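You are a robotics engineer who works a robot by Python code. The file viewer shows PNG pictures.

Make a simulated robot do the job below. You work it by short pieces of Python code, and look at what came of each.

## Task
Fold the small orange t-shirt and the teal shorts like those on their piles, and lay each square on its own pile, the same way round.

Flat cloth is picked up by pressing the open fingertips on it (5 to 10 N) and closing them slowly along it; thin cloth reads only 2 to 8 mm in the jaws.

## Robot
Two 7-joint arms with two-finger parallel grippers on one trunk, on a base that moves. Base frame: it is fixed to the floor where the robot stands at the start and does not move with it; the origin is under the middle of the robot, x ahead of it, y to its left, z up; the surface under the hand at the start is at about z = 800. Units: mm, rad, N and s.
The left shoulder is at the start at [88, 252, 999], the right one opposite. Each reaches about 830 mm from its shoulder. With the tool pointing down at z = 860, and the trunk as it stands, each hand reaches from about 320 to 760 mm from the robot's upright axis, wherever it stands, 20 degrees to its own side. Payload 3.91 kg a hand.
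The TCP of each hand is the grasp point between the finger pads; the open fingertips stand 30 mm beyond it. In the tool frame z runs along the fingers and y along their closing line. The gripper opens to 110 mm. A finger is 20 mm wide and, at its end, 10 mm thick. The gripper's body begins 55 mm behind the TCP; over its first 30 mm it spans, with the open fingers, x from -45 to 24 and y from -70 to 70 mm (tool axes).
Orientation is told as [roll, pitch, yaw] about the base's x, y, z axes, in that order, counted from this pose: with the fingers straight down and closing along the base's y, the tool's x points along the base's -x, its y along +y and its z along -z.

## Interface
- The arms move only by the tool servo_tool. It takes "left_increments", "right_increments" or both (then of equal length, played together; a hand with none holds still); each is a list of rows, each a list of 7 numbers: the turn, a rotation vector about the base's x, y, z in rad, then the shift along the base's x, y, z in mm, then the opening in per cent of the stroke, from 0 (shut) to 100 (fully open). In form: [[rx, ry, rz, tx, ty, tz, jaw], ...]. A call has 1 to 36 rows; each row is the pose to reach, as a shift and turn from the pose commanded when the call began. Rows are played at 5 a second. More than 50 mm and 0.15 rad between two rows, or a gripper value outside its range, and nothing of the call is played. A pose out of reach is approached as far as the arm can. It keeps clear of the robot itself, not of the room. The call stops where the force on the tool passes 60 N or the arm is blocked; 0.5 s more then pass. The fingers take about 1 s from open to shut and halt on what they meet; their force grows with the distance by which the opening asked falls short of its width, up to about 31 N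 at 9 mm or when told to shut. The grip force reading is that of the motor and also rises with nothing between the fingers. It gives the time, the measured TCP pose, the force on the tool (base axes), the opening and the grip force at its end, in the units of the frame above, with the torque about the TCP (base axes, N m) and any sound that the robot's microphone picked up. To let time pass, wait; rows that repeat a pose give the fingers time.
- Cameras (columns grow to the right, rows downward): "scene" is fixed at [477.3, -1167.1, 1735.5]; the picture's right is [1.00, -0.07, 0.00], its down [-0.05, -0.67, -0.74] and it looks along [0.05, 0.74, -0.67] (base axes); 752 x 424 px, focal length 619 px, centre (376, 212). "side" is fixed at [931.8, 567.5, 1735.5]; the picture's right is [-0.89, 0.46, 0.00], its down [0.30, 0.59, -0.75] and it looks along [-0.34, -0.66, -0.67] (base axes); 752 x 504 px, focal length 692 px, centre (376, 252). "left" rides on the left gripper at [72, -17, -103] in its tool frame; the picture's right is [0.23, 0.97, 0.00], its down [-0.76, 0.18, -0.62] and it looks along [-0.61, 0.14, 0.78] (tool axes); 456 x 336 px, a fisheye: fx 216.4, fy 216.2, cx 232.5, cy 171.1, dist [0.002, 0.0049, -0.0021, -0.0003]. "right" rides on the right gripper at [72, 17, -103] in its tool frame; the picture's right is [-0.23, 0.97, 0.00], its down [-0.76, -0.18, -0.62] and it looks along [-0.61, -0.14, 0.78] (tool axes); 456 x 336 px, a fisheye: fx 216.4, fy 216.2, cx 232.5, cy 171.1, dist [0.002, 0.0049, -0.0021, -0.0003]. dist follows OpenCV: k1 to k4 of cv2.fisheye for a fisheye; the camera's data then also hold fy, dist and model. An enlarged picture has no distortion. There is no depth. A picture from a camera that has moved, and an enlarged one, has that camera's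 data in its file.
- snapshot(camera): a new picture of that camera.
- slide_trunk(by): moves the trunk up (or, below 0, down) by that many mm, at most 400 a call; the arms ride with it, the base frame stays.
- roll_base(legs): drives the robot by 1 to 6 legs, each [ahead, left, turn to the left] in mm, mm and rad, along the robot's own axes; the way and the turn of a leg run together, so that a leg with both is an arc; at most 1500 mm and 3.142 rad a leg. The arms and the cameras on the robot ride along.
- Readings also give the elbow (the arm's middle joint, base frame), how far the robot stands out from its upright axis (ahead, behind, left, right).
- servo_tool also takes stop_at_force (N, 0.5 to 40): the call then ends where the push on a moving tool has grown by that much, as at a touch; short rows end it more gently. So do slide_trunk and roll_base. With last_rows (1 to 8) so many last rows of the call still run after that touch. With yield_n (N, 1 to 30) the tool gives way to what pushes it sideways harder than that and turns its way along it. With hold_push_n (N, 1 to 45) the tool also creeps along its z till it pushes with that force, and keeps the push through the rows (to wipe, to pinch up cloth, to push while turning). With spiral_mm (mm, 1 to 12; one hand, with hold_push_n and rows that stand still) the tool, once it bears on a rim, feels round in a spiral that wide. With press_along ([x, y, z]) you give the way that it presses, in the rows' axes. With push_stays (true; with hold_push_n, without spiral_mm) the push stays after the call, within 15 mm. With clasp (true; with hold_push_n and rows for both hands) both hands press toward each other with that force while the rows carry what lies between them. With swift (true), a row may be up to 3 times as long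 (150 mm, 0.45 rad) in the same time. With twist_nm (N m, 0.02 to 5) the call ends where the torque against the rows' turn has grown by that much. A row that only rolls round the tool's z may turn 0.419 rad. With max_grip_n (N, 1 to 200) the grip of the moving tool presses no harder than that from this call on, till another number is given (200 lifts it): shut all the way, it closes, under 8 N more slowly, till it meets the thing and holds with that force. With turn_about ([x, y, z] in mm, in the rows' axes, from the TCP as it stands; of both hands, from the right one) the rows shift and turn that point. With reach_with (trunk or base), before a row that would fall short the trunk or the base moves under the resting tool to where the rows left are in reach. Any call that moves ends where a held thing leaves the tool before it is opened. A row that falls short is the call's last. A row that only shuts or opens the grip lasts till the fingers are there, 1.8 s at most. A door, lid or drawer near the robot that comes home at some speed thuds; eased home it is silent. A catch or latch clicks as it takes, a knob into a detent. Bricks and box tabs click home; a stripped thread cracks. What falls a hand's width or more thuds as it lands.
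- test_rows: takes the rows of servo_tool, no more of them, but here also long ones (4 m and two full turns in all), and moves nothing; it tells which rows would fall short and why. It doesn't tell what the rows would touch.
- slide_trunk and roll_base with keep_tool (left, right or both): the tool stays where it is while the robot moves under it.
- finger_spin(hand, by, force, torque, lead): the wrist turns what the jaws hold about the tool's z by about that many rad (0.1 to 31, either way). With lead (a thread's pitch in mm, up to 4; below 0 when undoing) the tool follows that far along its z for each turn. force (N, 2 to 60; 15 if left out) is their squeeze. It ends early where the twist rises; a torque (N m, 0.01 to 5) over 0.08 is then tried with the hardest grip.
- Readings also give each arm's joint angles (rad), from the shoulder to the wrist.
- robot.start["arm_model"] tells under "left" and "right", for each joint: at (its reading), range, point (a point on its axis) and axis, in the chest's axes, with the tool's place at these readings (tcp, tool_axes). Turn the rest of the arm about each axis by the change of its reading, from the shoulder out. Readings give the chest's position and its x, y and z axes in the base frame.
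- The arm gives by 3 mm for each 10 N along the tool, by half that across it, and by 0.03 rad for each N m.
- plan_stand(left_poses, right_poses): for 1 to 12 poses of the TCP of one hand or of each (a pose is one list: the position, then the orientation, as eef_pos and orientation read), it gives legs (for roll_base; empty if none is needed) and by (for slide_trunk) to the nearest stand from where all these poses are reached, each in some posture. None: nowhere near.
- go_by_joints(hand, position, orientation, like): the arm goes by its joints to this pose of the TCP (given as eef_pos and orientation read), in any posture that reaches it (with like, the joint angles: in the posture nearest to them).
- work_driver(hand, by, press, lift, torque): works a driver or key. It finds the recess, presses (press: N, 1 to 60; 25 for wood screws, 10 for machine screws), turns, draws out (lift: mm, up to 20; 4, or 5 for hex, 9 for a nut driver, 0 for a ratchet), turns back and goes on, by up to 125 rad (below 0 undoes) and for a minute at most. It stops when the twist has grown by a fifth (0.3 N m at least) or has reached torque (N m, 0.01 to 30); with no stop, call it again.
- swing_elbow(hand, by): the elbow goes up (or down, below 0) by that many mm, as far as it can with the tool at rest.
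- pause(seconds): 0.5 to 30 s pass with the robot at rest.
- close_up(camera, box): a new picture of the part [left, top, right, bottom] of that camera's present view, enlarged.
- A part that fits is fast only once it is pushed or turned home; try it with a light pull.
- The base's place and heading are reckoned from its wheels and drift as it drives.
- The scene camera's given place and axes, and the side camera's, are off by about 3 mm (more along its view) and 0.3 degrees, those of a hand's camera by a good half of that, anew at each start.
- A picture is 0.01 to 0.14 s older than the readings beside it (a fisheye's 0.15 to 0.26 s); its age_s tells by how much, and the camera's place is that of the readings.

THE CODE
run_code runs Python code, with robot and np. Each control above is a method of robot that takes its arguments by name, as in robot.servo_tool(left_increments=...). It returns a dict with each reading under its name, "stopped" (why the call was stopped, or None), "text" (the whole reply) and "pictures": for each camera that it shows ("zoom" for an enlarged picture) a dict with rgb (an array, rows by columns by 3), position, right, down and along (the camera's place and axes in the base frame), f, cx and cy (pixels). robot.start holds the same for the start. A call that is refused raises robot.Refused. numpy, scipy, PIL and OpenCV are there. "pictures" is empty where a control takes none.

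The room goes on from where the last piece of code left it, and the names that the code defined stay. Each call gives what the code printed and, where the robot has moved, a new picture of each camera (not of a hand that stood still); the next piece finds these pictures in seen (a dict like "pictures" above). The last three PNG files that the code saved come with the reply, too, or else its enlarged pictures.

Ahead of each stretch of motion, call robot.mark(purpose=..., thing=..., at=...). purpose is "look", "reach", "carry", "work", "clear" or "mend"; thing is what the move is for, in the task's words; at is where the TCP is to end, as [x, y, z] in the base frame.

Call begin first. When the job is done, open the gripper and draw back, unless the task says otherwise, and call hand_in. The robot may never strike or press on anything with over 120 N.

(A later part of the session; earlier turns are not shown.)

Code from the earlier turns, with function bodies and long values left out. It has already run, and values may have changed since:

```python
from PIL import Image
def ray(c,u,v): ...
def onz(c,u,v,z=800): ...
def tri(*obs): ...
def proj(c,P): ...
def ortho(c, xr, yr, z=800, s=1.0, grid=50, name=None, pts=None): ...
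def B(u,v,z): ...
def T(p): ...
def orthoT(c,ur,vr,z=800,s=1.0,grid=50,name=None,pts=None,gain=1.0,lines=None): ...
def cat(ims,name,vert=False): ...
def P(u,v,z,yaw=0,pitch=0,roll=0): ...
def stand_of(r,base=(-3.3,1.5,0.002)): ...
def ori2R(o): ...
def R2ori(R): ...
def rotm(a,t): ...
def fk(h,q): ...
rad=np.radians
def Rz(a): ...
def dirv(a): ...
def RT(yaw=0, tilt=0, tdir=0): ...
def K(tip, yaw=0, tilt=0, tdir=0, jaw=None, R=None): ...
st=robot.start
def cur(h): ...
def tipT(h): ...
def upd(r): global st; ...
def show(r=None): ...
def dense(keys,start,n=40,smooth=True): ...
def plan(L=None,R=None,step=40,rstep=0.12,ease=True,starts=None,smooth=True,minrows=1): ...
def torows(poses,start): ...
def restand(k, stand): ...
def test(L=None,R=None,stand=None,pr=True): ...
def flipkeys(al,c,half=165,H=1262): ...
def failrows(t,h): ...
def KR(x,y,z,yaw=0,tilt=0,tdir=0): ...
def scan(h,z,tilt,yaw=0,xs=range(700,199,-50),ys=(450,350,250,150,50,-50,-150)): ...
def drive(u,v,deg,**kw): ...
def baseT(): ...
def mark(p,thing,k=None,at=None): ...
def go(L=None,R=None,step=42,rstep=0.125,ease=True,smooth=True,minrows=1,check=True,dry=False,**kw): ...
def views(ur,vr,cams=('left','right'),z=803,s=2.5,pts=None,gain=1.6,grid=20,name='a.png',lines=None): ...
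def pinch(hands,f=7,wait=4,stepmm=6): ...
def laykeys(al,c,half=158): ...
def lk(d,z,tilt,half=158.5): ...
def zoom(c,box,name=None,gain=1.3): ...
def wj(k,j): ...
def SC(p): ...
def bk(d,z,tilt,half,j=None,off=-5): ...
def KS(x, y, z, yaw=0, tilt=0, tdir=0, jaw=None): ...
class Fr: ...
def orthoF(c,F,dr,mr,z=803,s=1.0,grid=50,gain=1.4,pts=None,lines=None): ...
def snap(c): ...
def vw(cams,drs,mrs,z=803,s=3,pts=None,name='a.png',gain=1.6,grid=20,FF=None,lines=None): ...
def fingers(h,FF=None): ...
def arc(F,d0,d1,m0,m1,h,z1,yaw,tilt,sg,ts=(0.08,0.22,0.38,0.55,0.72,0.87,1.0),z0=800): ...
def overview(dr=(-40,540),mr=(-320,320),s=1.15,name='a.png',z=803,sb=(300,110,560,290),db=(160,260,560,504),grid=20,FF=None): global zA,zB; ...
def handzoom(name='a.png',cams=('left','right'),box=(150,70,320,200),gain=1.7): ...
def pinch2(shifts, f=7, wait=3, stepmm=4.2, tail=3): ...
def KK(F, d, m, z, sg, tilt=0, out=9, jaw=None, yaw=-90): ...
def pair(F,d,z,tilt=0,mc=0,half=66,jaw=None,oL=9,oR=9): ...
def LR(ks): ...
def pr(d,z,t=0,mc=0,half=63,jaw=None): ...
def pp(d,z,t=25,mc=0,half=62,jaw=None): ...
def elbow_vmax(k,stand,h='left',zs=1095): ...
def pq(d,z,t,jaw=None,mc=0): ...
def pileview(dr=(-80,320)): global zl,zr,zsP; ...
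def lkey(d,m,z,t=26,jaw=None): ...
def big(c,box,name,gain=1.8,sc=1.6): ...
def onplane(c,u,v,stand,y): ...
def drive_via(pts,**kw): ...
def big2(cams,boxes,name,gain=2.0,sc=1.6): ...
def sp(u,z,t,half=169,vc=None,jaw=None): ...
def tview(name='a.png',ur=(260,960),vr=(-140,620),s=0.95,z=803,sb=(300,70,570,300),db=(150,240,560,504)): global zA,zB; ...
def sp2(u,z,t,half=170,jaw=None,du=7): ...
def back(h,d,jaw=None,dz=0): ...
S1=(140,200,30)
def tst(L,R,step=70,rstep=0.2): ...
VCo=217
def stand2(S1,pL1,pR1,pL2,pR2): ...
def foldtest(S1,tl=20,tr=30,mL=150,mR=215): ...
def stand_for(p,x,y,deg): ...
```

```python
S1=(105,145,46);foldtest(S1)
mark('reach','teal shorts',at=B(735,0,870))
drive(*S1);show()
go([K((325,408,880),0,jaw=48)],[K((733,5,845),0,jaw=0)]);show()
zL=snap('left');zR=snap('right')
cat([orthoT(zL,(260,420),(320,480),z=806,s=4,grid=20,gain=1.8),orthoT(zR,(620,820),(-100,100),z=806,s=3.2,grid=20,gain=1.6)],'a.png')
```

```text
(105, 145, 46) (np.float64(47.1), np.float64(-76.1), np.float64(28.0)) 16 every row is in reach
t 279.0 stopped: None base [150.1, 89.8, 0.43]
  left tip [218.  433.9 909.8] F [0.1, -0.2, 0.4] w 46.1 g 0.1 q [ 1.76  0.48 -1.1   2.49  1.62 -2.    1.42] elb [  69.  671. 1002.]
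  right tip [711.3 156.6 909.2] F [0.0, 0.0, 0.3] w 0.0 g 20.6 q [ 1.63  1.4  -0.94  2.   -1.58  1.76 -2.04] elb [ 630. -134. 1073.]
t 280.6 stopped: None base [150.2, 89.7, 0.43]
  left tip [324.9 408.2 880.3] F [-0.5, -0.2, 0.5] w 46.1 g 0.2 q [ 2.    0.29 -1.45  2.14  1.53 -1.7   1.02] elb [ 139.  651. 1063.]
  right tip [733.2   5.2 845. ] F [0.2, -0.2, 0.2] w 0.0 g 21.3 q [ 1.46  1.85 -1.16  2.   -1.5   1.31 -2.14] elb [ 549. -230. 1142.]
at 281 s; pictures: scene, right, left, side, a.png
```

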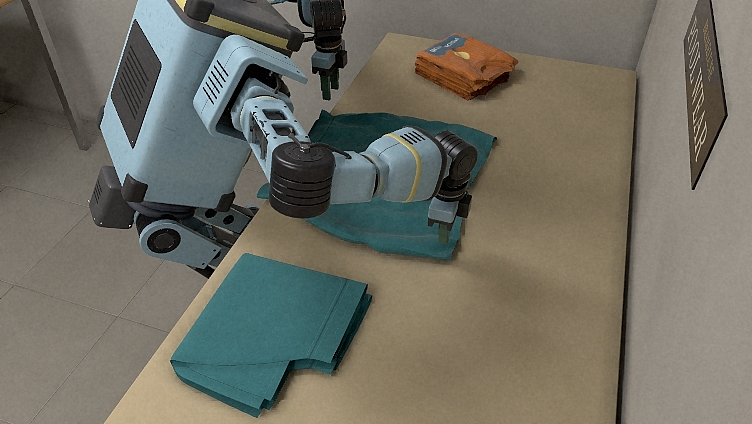

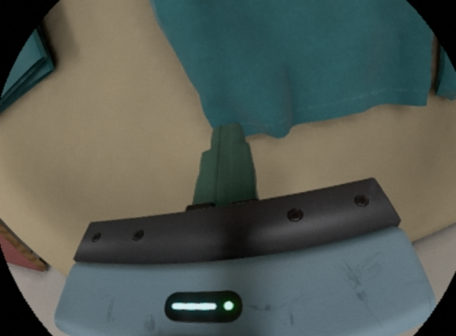

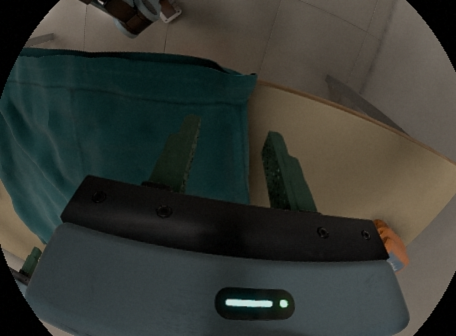

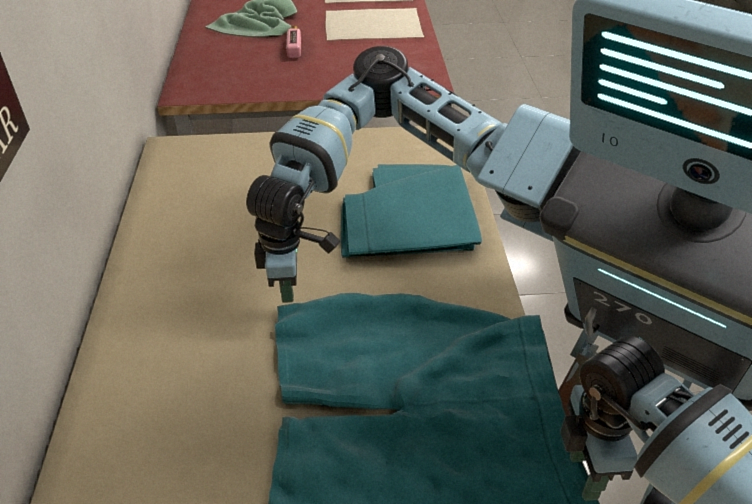

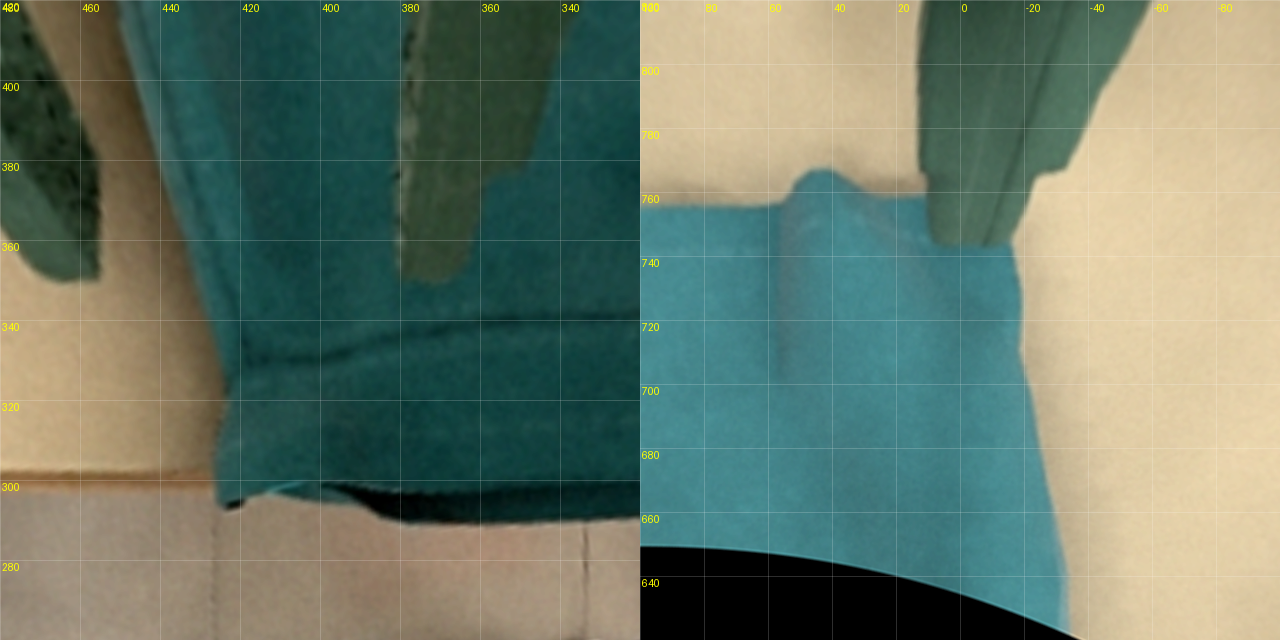

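```python
mark('work','teal shorts',K((742,-48,803),0))
go(None,[K((738,2,804),0)],step=25)
d=B(742,-48,0)-B(738,2,0)
rows=[[0,0,0,0,0,0,0]]*3+[[0,0,0,float(d[0]*t),float(d[1]*t),0,0] for t in(.1,.28,.5,.72,.9,1)]
upd(robot.servo_tool(right_increments=rows,hold_push_n=5));show()
tview('a.png',ur=(240,860),vr=(-160,560),s=1.15,sb=(230,60,600,330),db=(120,170,620,504))
```

```text
t 283.6 stopped: None base [150.2, 89.7, 0.43]
  left tip [324.6 408.5 880.2] F [-0.1, 0.0, 0.3] w 46.1 g 0.1 q [ 2.    0.29 -1.45  2.14  1.53 -1.7   1.02] elb [ 139.  651. 1062.]
  right tip [742.  -46.8 800.3] F [0.1, 2.6, 4.1] w 0.0 g 21.0 q [ 1.39  1.91 -1.3   1.92 -1.49  1.11 -2.29] elb [ 537. -236. 1154.]
at 284 s; pictures: scene, right, side, a.png
```

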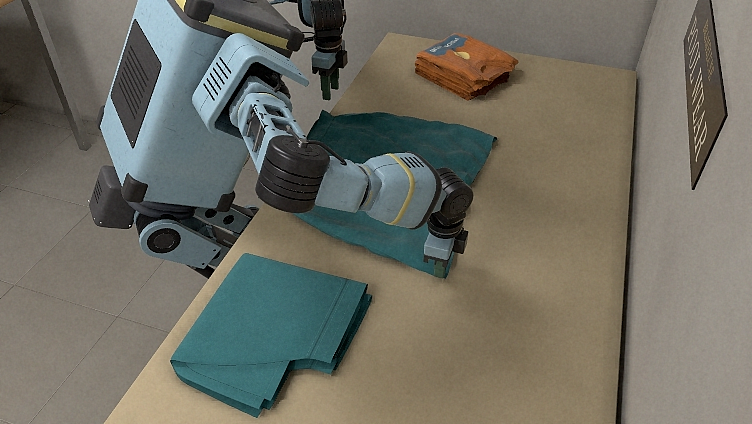

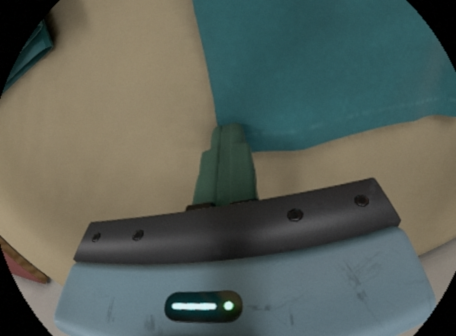

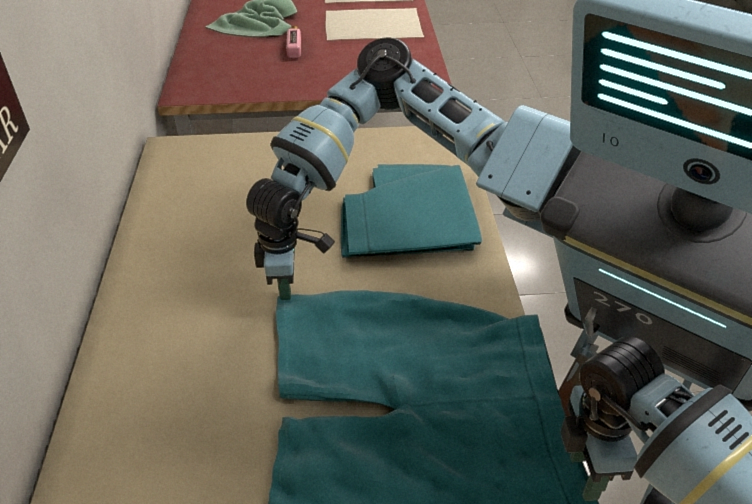

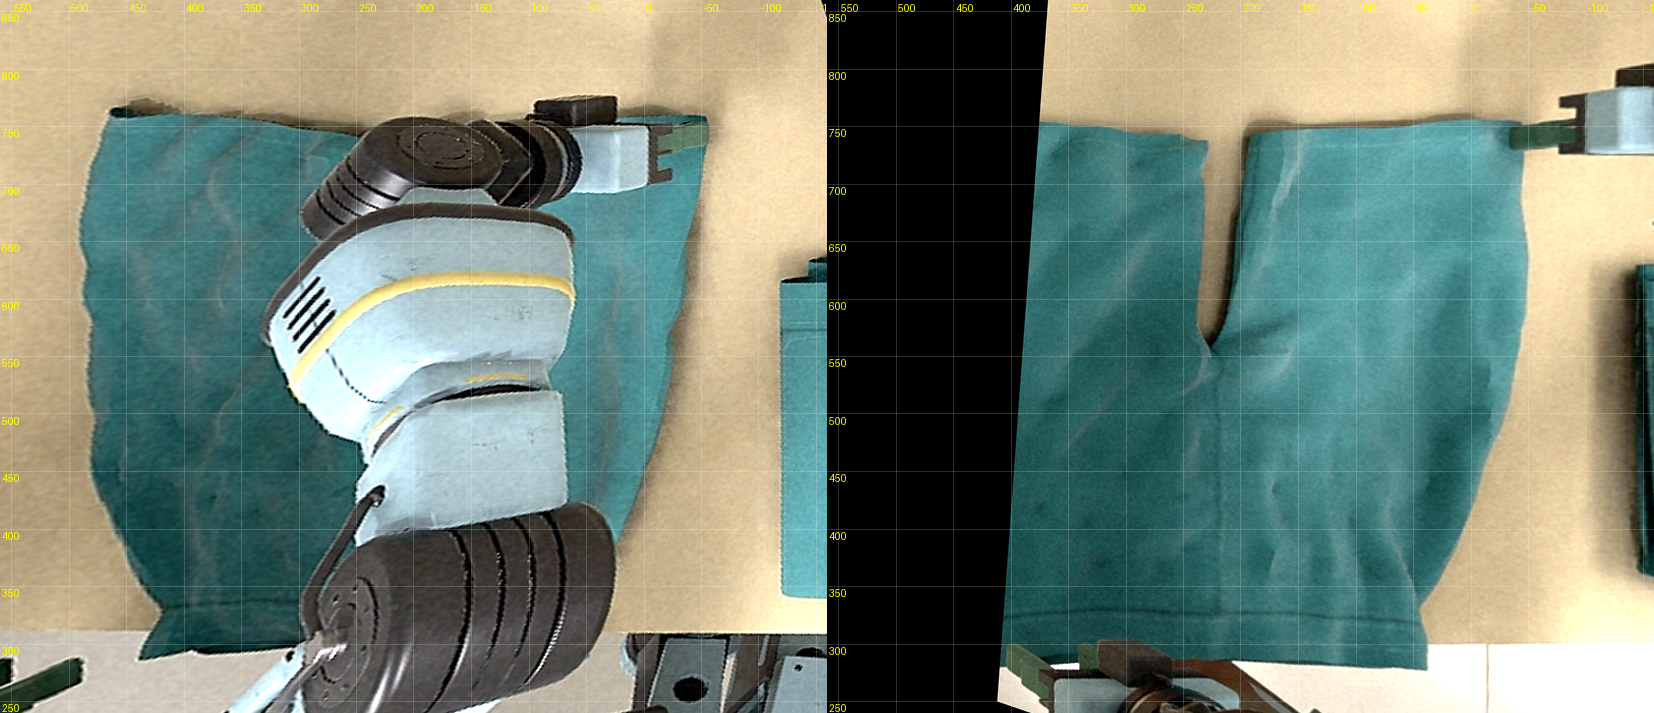

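```python
d=B(739,-65,0)-B(742,-47,0)
rows=[[0,0,0,float(d[0]*t),float(d[1]*t),0,0] for t in(.35,.75,1)]
upd(robot.servo_tool(right_increments=rows,hold_push_n=5))
kR=K((738,443,850),0,jaw=48)
mark('reach','teal shorts',kR)
go([K((327,411,870),0,jaw=48),K((327,411,860),0,jaw=48),K((327,411,850),0,jaw=48)],[K((739,-62,845),0,jaw=0),K((738,200,890),0,jaw=48),kR]);show()
tview('a.png',ur=(240,860),vr=(-160,560),s=1.15,sb=(230,60,600,330),db=(120,170,620,504))
zL=snap('left');zR=snap('right')
cat([orthoT(zL,(260,420),(320,480),z=806,s=4,grid=20,gain=1.8),orthoT(zR,(620,820),(340,540),z=806,s=3.2,grid=20,gain=1.6)],'b.png')
```

```text
t 288.3 stopped: None base [150.2, 89.7, 0.43]
  left tip [327.4 410.6 850. ] F [0.1, 0.1, 0.6] w 46.1 g 0.1 q [ 1.95  0.29 -1.51  2.13  1.45 -1.67  1.  ] elb [ 135.  651. 1045.]
  right tip [737.4 441.9 848.2] F [-0.3, 0.0, 0.3] w 46.4 g 0.1 q [ 1.86  0.51 -1.17  1.09 -1.89  1.73 -1.79] elb [ 641.  153. 1033.]
at 288 s; pictures: scene, right, left, side, a.png, b.png
```

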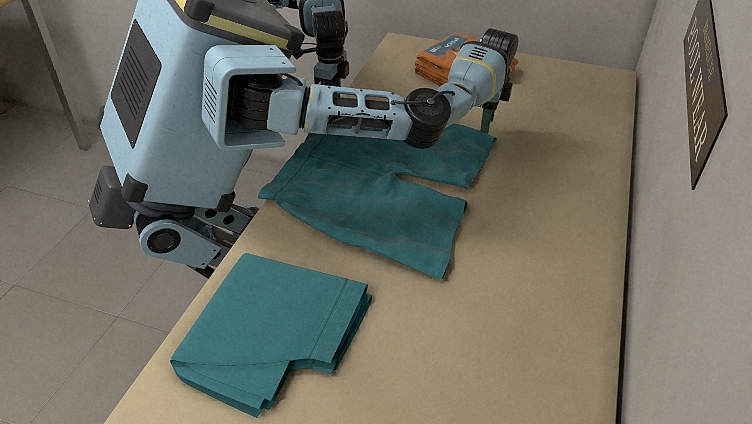

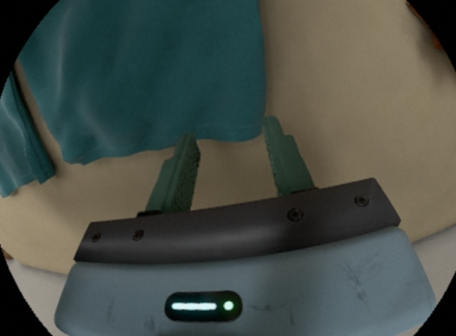

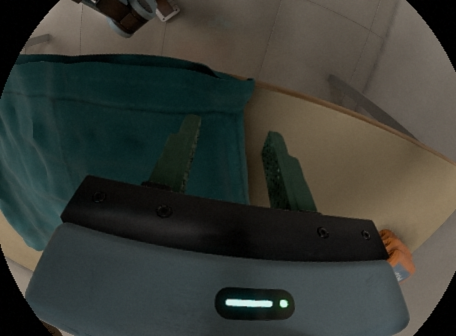

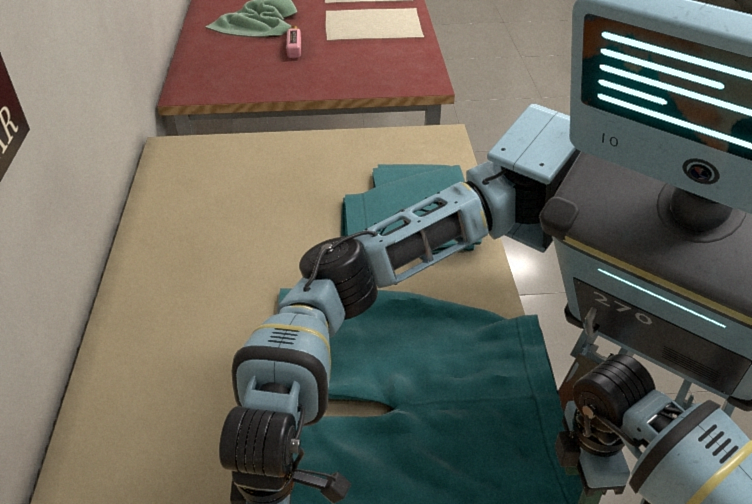

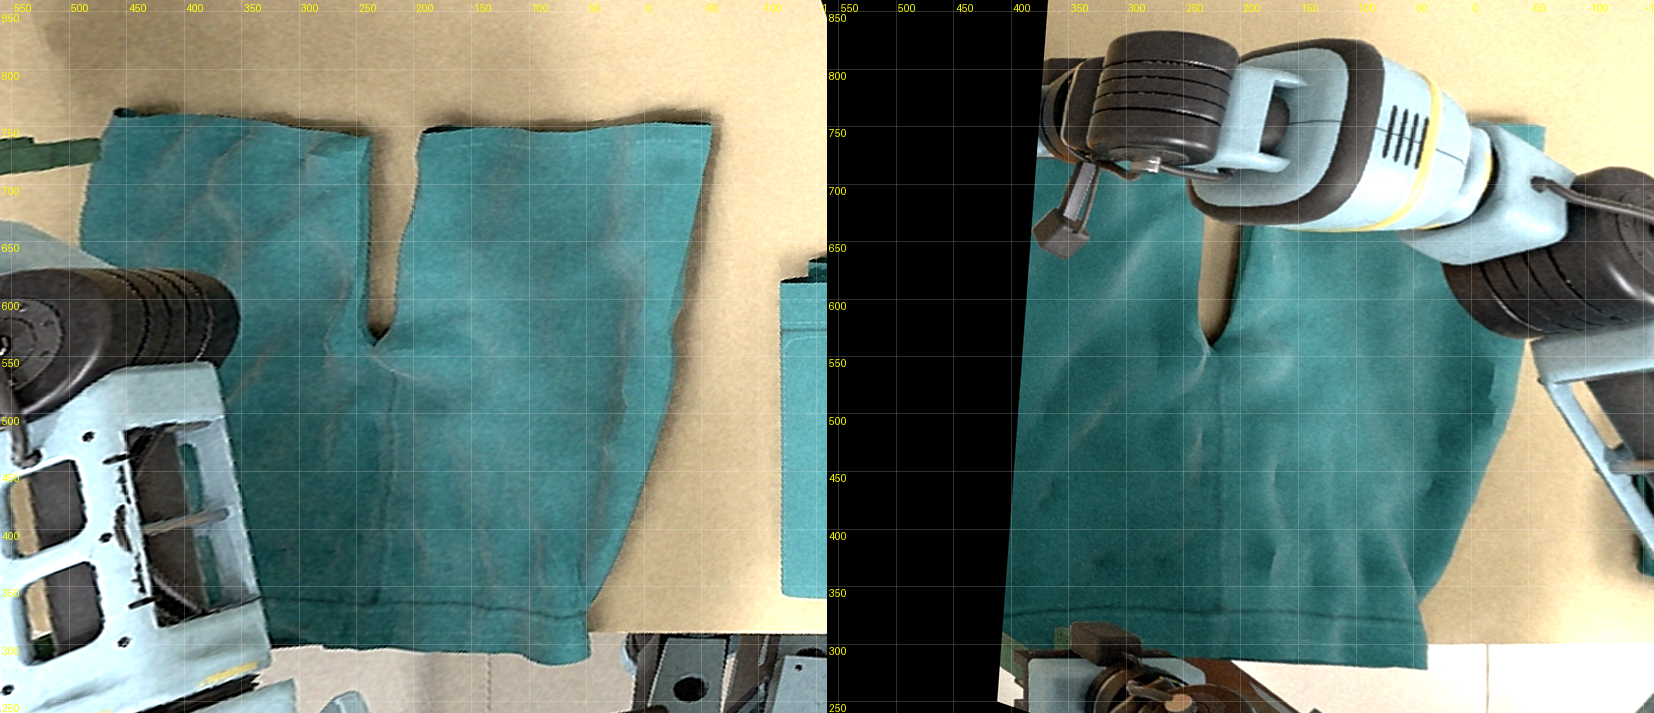

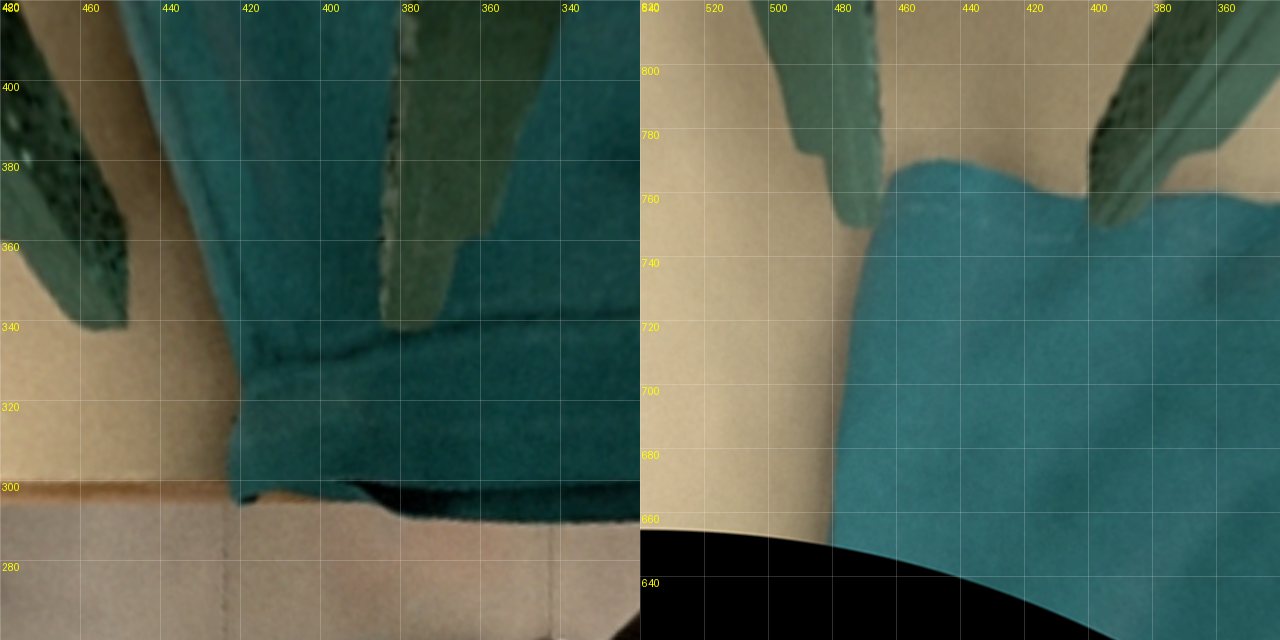

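```python
kL=K((322,408,804),0);kR=K((741,454,804),0)
mark('reach','teal shorts',kR)
go([kL],[kR],step=22)
pinch(['left','right'],f=7,wait=3,stepmm=7);show()
a=snap('left');b=snap('right')
cat([Image.fromarray(np.clip(x['rgb']*1.6,0,255).astype(np.uint8)).resize((912,672),Image.LANCZOS) for x in (a,b)],'a.png')
```

```text
t 297.4 stopped: None base [150.2, 89.7, 0.43]
  left tip [321.9 406.2 800.6] F [-1.7, -2.8, 7.4] w 7.6 g 4.3 q [ 1.86  0.31 -1.59  2.12  1.33 -1.61  0.98] elb [ 128.  649. 1014.]
  right tip [742.5 453.1 800.6] F [1.8, -1.7, 6.6] w 3.2 g 7.3 q [ 1.81  0.46 -1.2   0.98 -1.92  1.62 -1.84] elb [ 632.  165. 1015.]
at 297 s; pictures: scene, right, left, side, a.png
```

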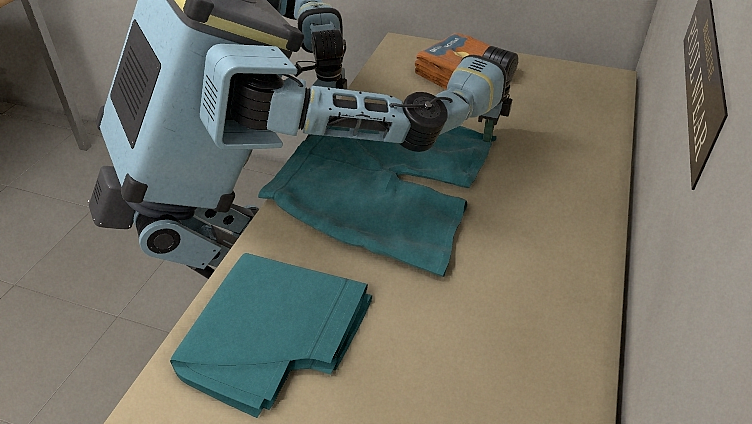

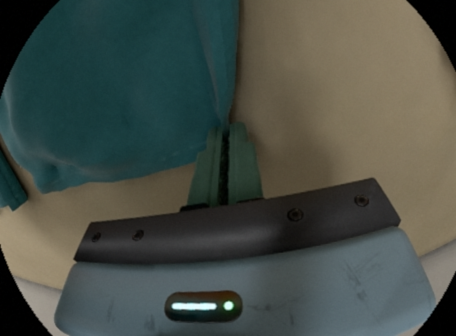

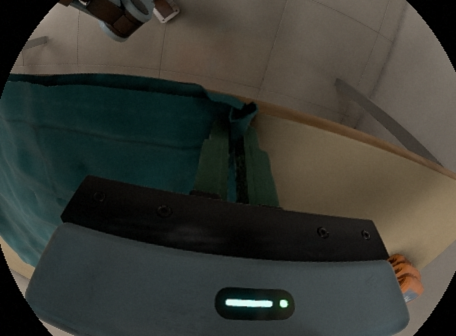

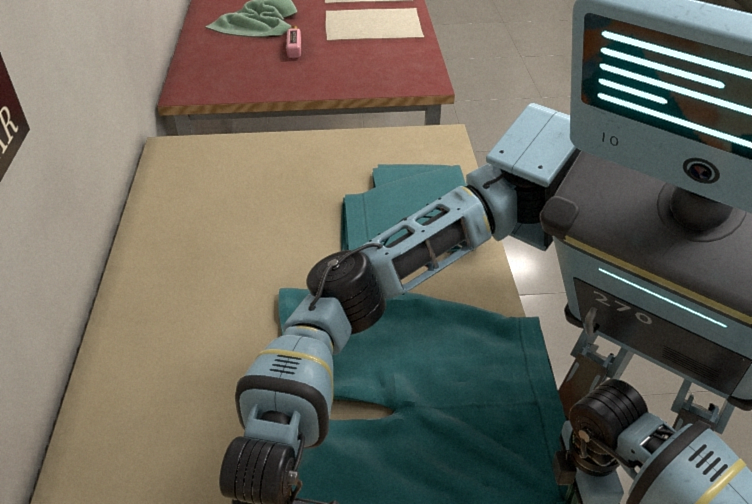

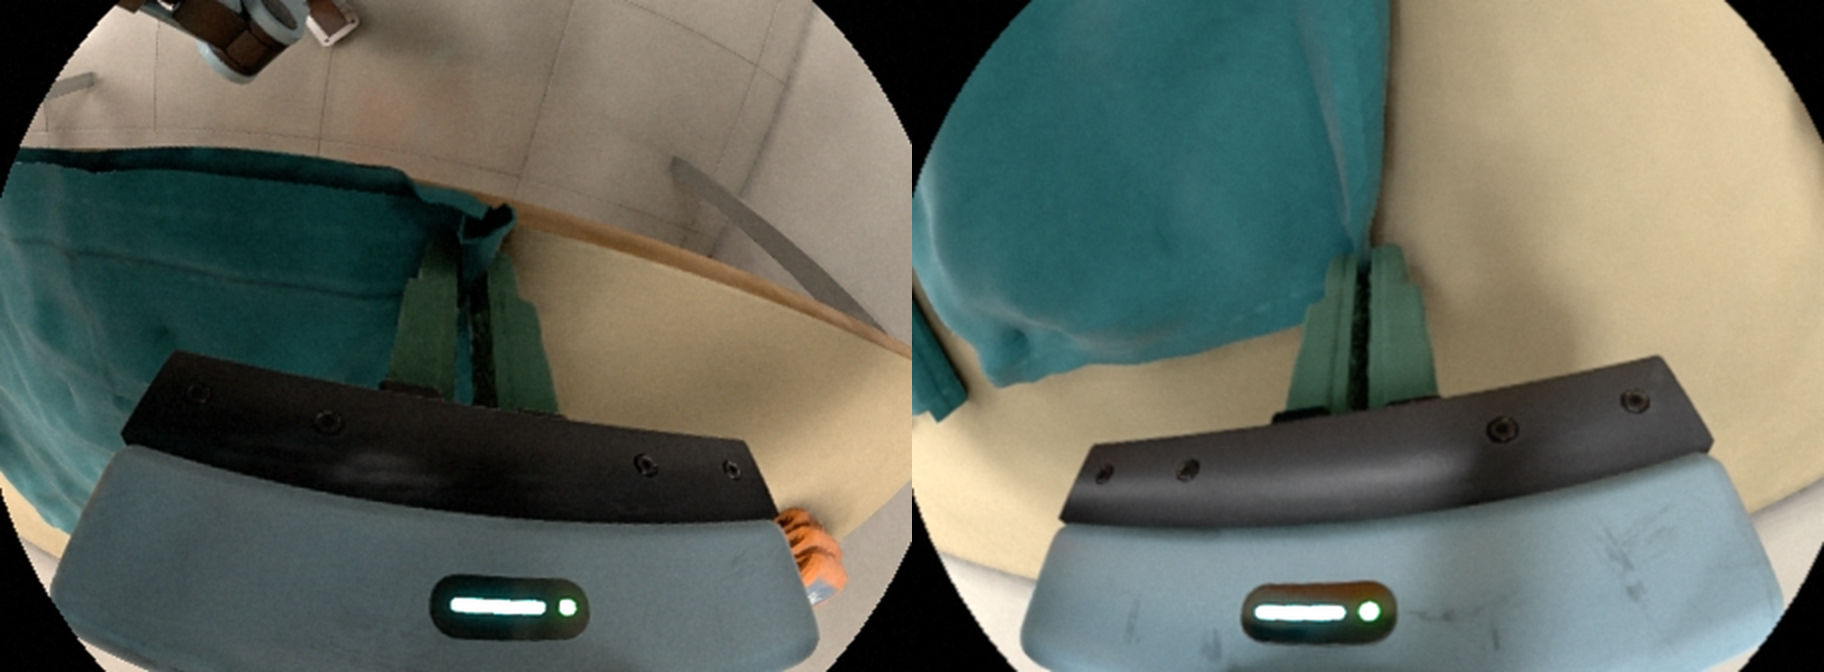

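```python
zL=snap('left');zR=snap('right');zS=zoom('side',(250,270,600,504))
cat([orthoT(zL,(260,560),(0,460),z=806,s=1.8,grid=20,gain=2.2),orthoT(zS,(260,800),(-100,400),z=806,s=1.6,grid=20,gain=1.9)],'a.png')
cat([orthoT(zR,(520,820),(140,500),z=806,s=2.2,grid=20,gain=1.8)],'b.png')
```

```text
at 297 s; pictures: a.png, b.png
```

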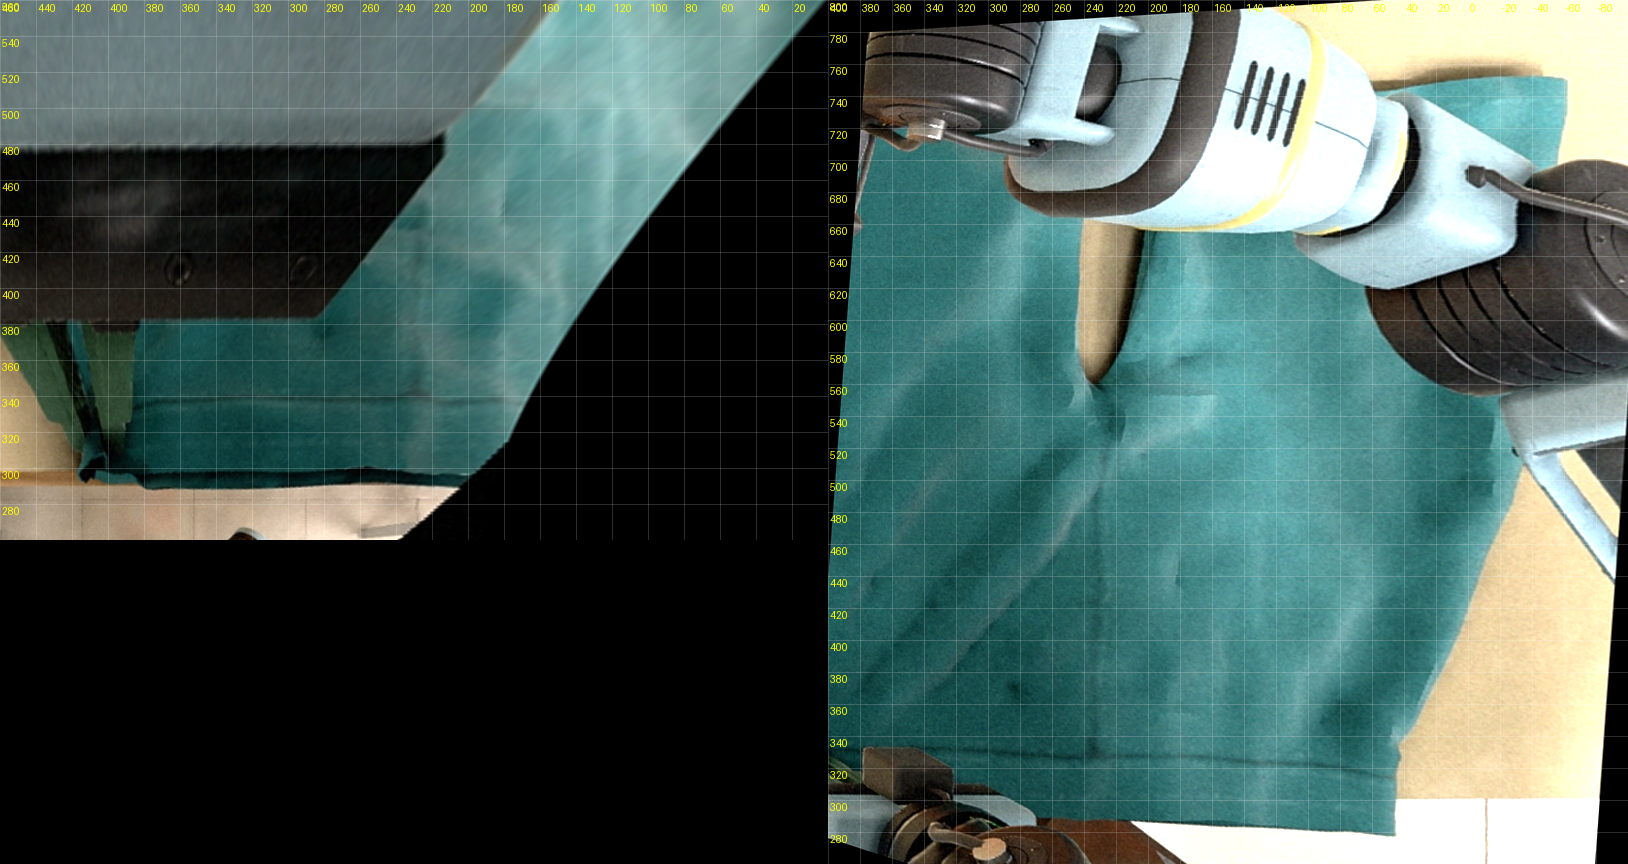

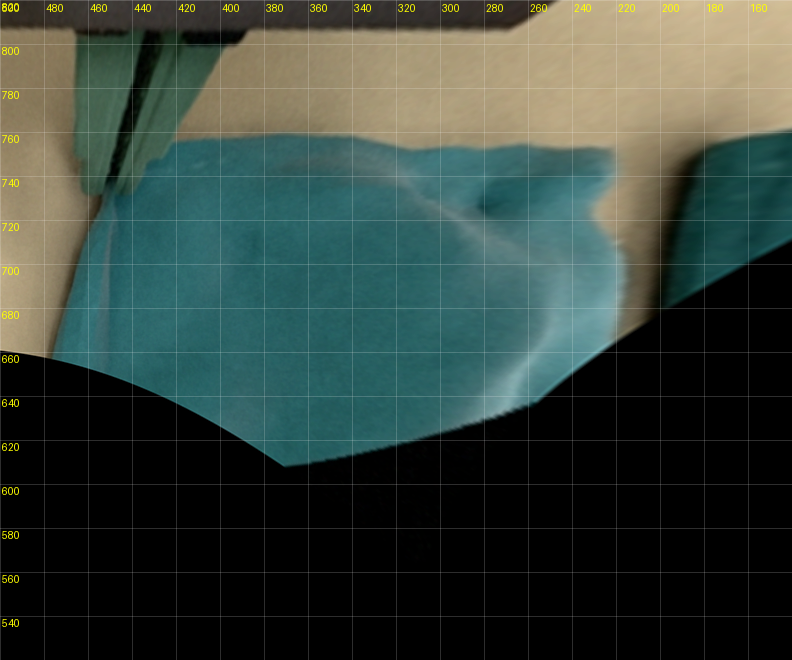

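```python
VCo=228
pL1=(322,VCo+135,898);pR1=(740,VCo+200,950);pL2=(322,VCo-135,898);pR2=(740,VCo-200,950)
mark('work','teal shorts',K((740,-25,812),0,30,90))
go([K((322,406,803),0)],[K((741,453,803),0)],minrows=2,ease=False)
go([K((322,398,845),0),K(pL1,0)],[K((741,452,870),0),K(pR1,0)],step=34);show()
a=snap('left');b=snap('right')
cat([Image.fromarray(np.clip(x['rgb']*1.6,0,255).astype(np.uint8)).resize((912,672),Image.LANCZOS) for x in (a,b)],'a.png')
zc2=zoom('scene',(240,60,540,300));Image.fromarray(np.clip(zc2['rgb']*1.8,0,255).astype(np.uint8)).resize((1200,960),Image.LANCZOS).save('c.png')
```

```text
t 300.1 stopped: None base [150.2, 89.7, 0.43]
  left tip [321.5 363.3 897.4] F [0.7, -0.3, 0.2] w 4.3 g 30.9 q [ 2.06  0.18 -1.46  2.16  1.6  -1.68  1.16] elb [ 171.  631. 1084.]
  right tip [739.6 427.3 948.3] F [-0.8, 0.0, -0.3] w 2.9 g 6.5 q [ 2.06  0.56 -1.23  1.12 -1.74  1.84 -1.78] elb [ 651.  142. 1092.]
at 301 s; pictures: scene, right, left, side, a.png, c.png
```

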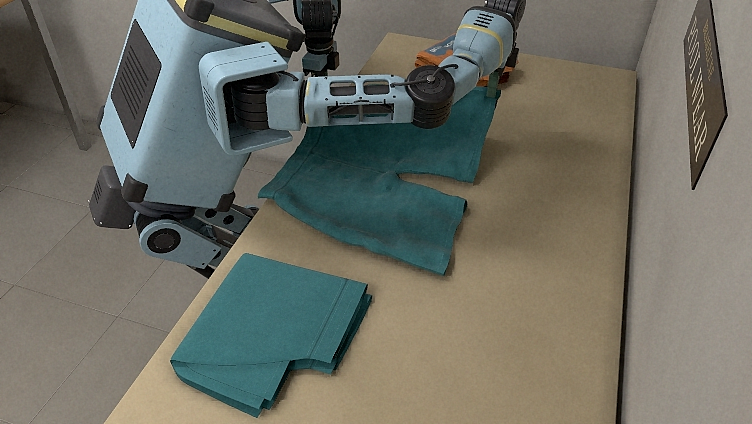

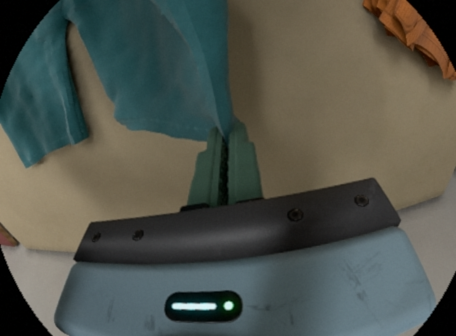

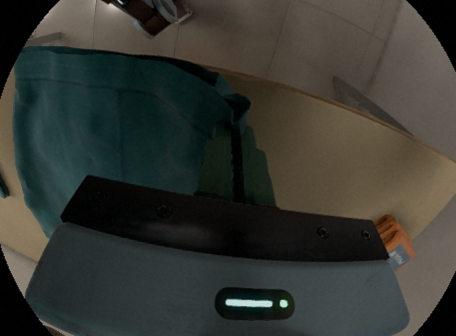

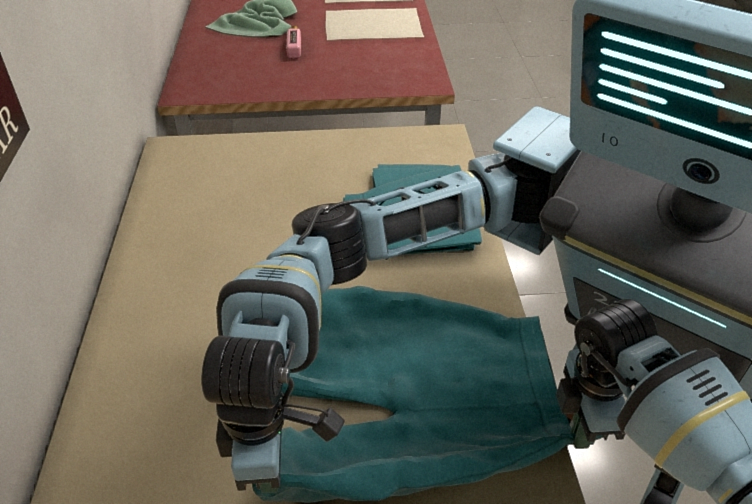

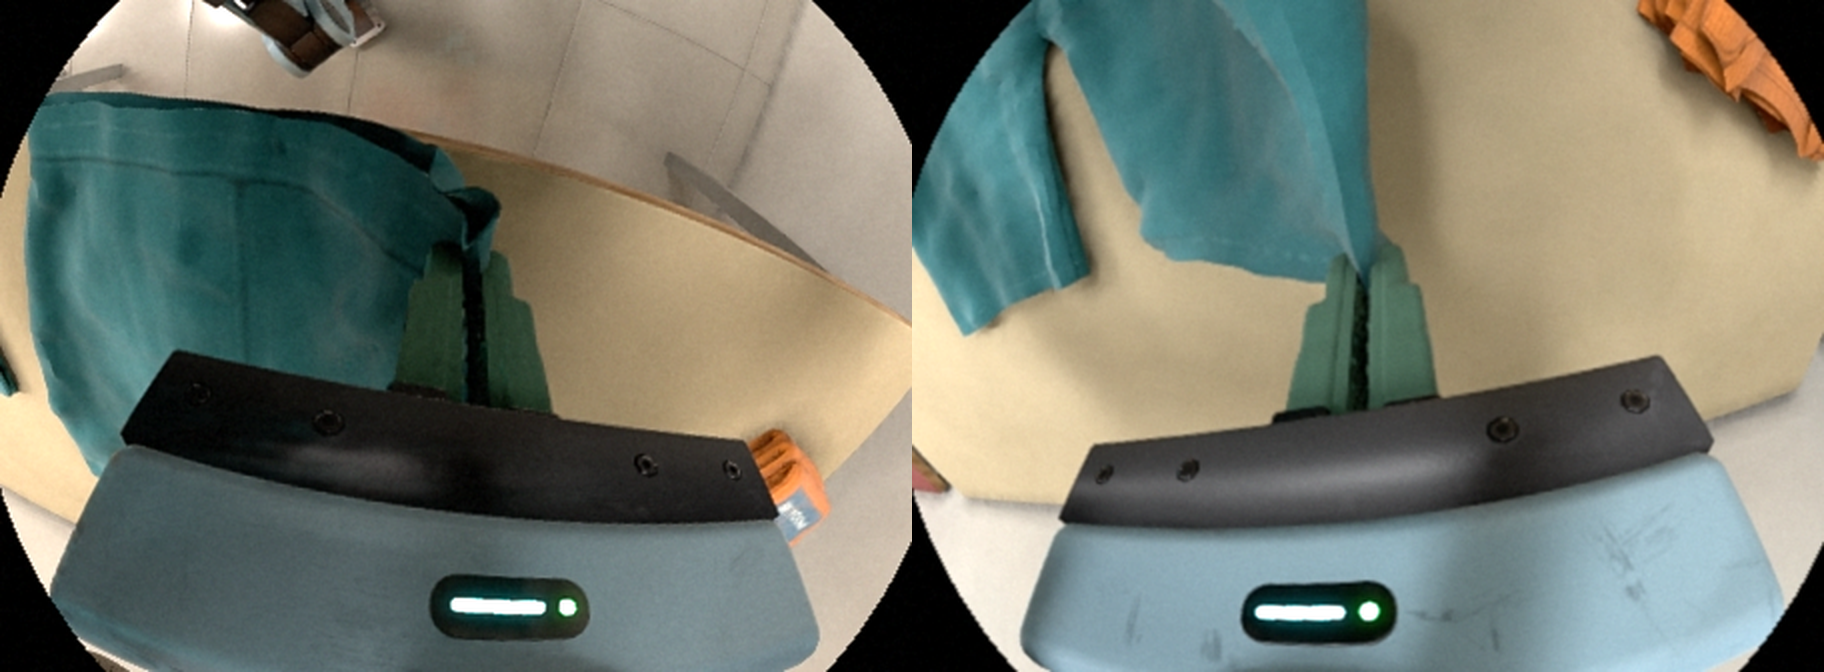

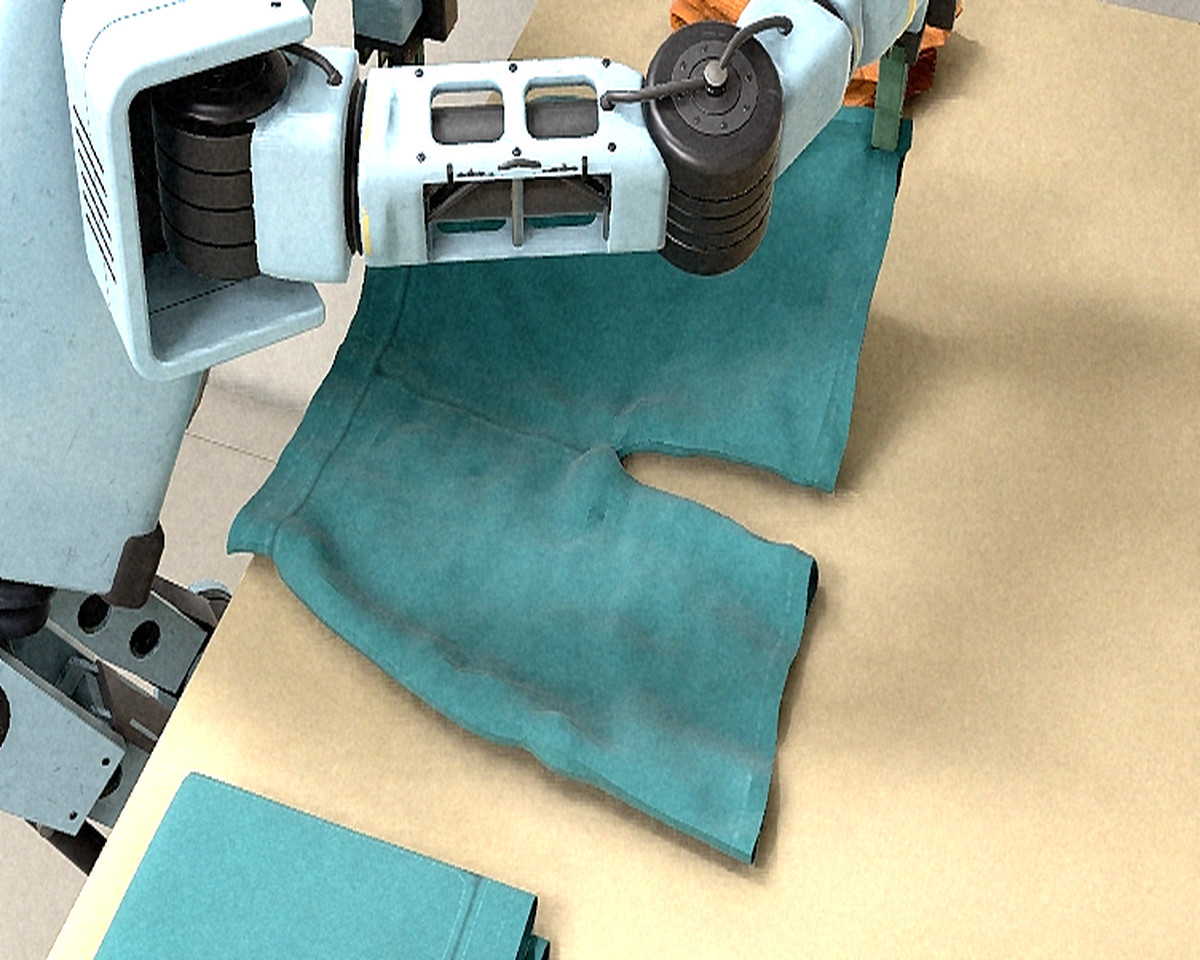

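```python
S2=stand2(tuple(baseT()),pL1,pR1,pL2,pR2);print(S2)
Ls=[K((318,VCo-155,862),0,12,90),K((316,VCo-163,820),0,22,90)]
Rs=[K((738,VCo-235,885),0,16,90),K((735,VCo-252,822),0,30,90)]
print(tst([restand(k,S2) for k in Ls],[restand(k,S2) for k in Rs],40,0.12))
drive(*S2);show()
zc2=zoom('scene',(200,60,540,330));Image.fromarray(np.clip(zc2['rgb']*1.8,0,255).astype(np.uint8)).resize((1200,953),Image.LANCZOS).save('c.png')
```

```text
(np.float64(46.2), np.float64(-51.8), np.float64(29.9))
(6, 'every row is in reach')
t 302.6 stopped: None base [21.6, -62.6, 0.112]
  left tip [319.5  92.  897.6] F [0.0, -0.1, -0.4] w 4.3 g 31.1 q [ 2.06  0.18 -1.46  2.16  1.6  -1.68  1.16] elb [ 259.  393. 1084.]
  right tip [736.8  23.6 948. ] F [-0.7, 0.6, -0.6] w 2.9 g 6.0 q [ 2.06  0.56 -1.23  1.12 -1.74  1.84 -1.78] elb [ 565. -220. 1091.]
at 303 s; pictures: scene, right, left, side, c.png
```

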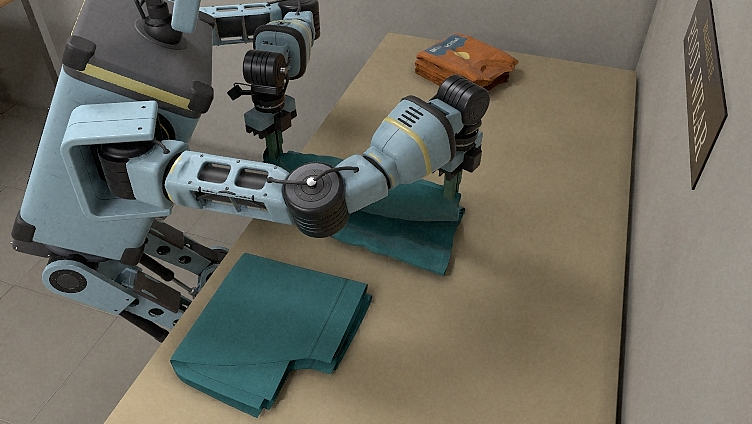

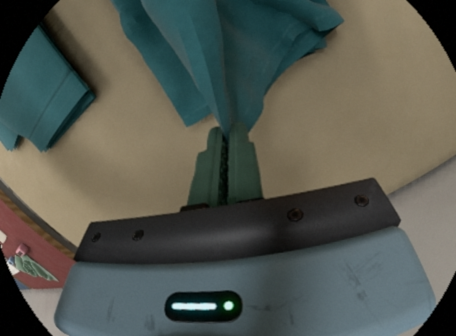

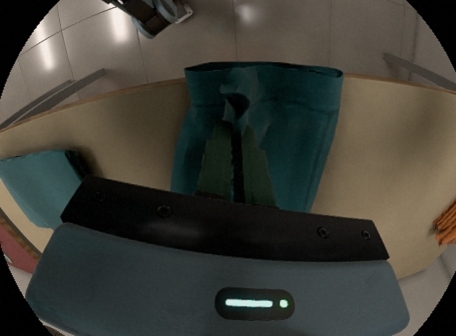

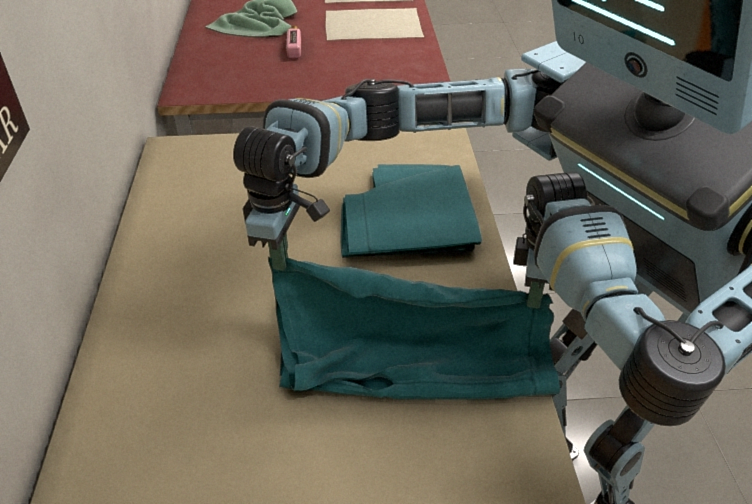

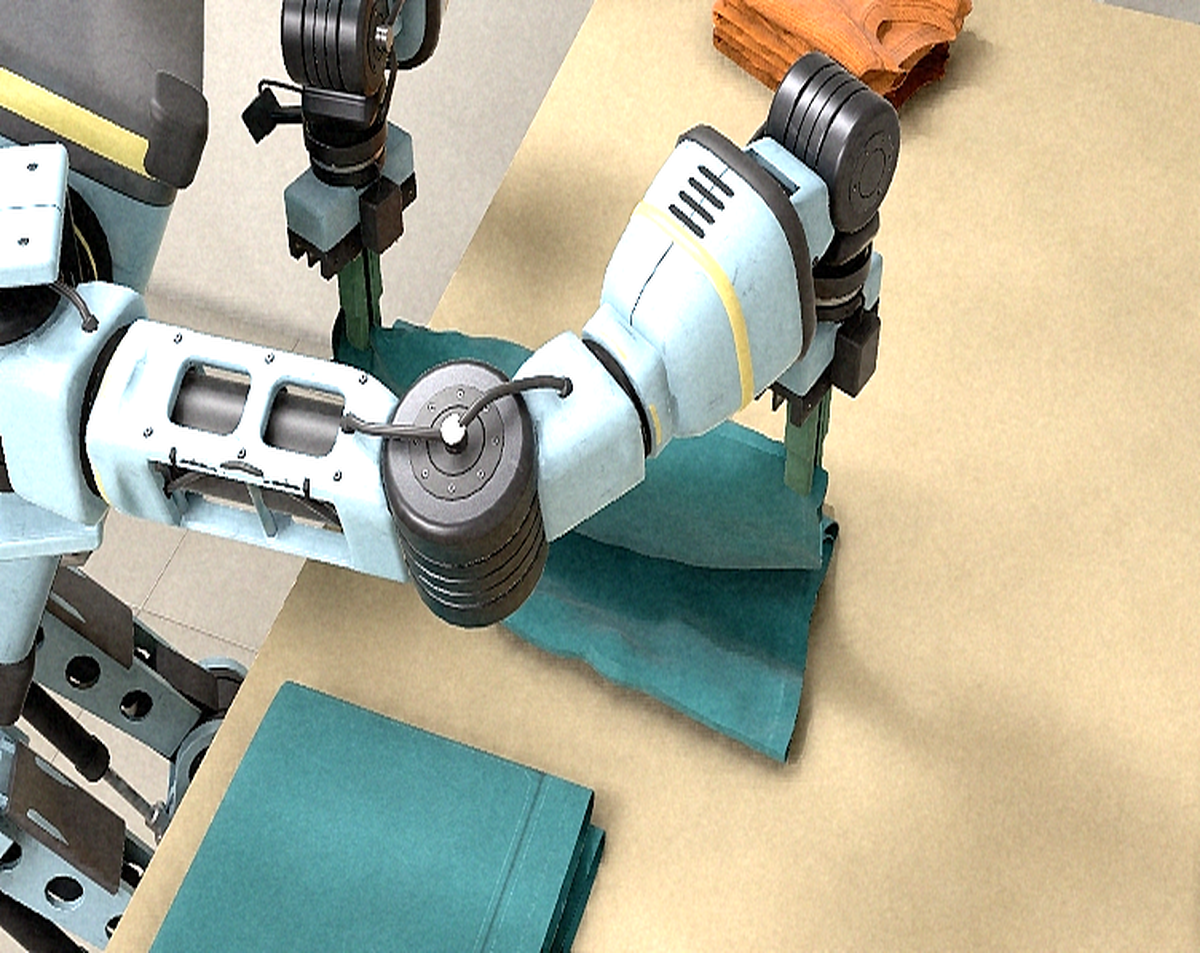

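```python
z=zoom('side',(250,230,590,420));Image.fromarray(np.clip(z['rgb']*2.0,0,255).astype(np.uint8)).resize((1500,838),Image.LANCZOS).save('a.png')
a=snap('left');b=snap('right')
cat([Image.fromarray(np.clip(x['rgb']*1.9,0,255).astype(np.uint8)).resize((912,672),Image.LANCZOS) for x in (a,b)],'b.png')
zL=snap('left');zR=snap('right')
cat([orthoT(zL,(260,420),(0,260),z=806,s=3,grid=20,gain=2.2),orthoT(zR,(560,820),(-120,240),z=806,s=2.2,grid=20,gain=1.8)],'c.png')
```

```text
at 303 s; pictures: a.png, b.png, c.png
```

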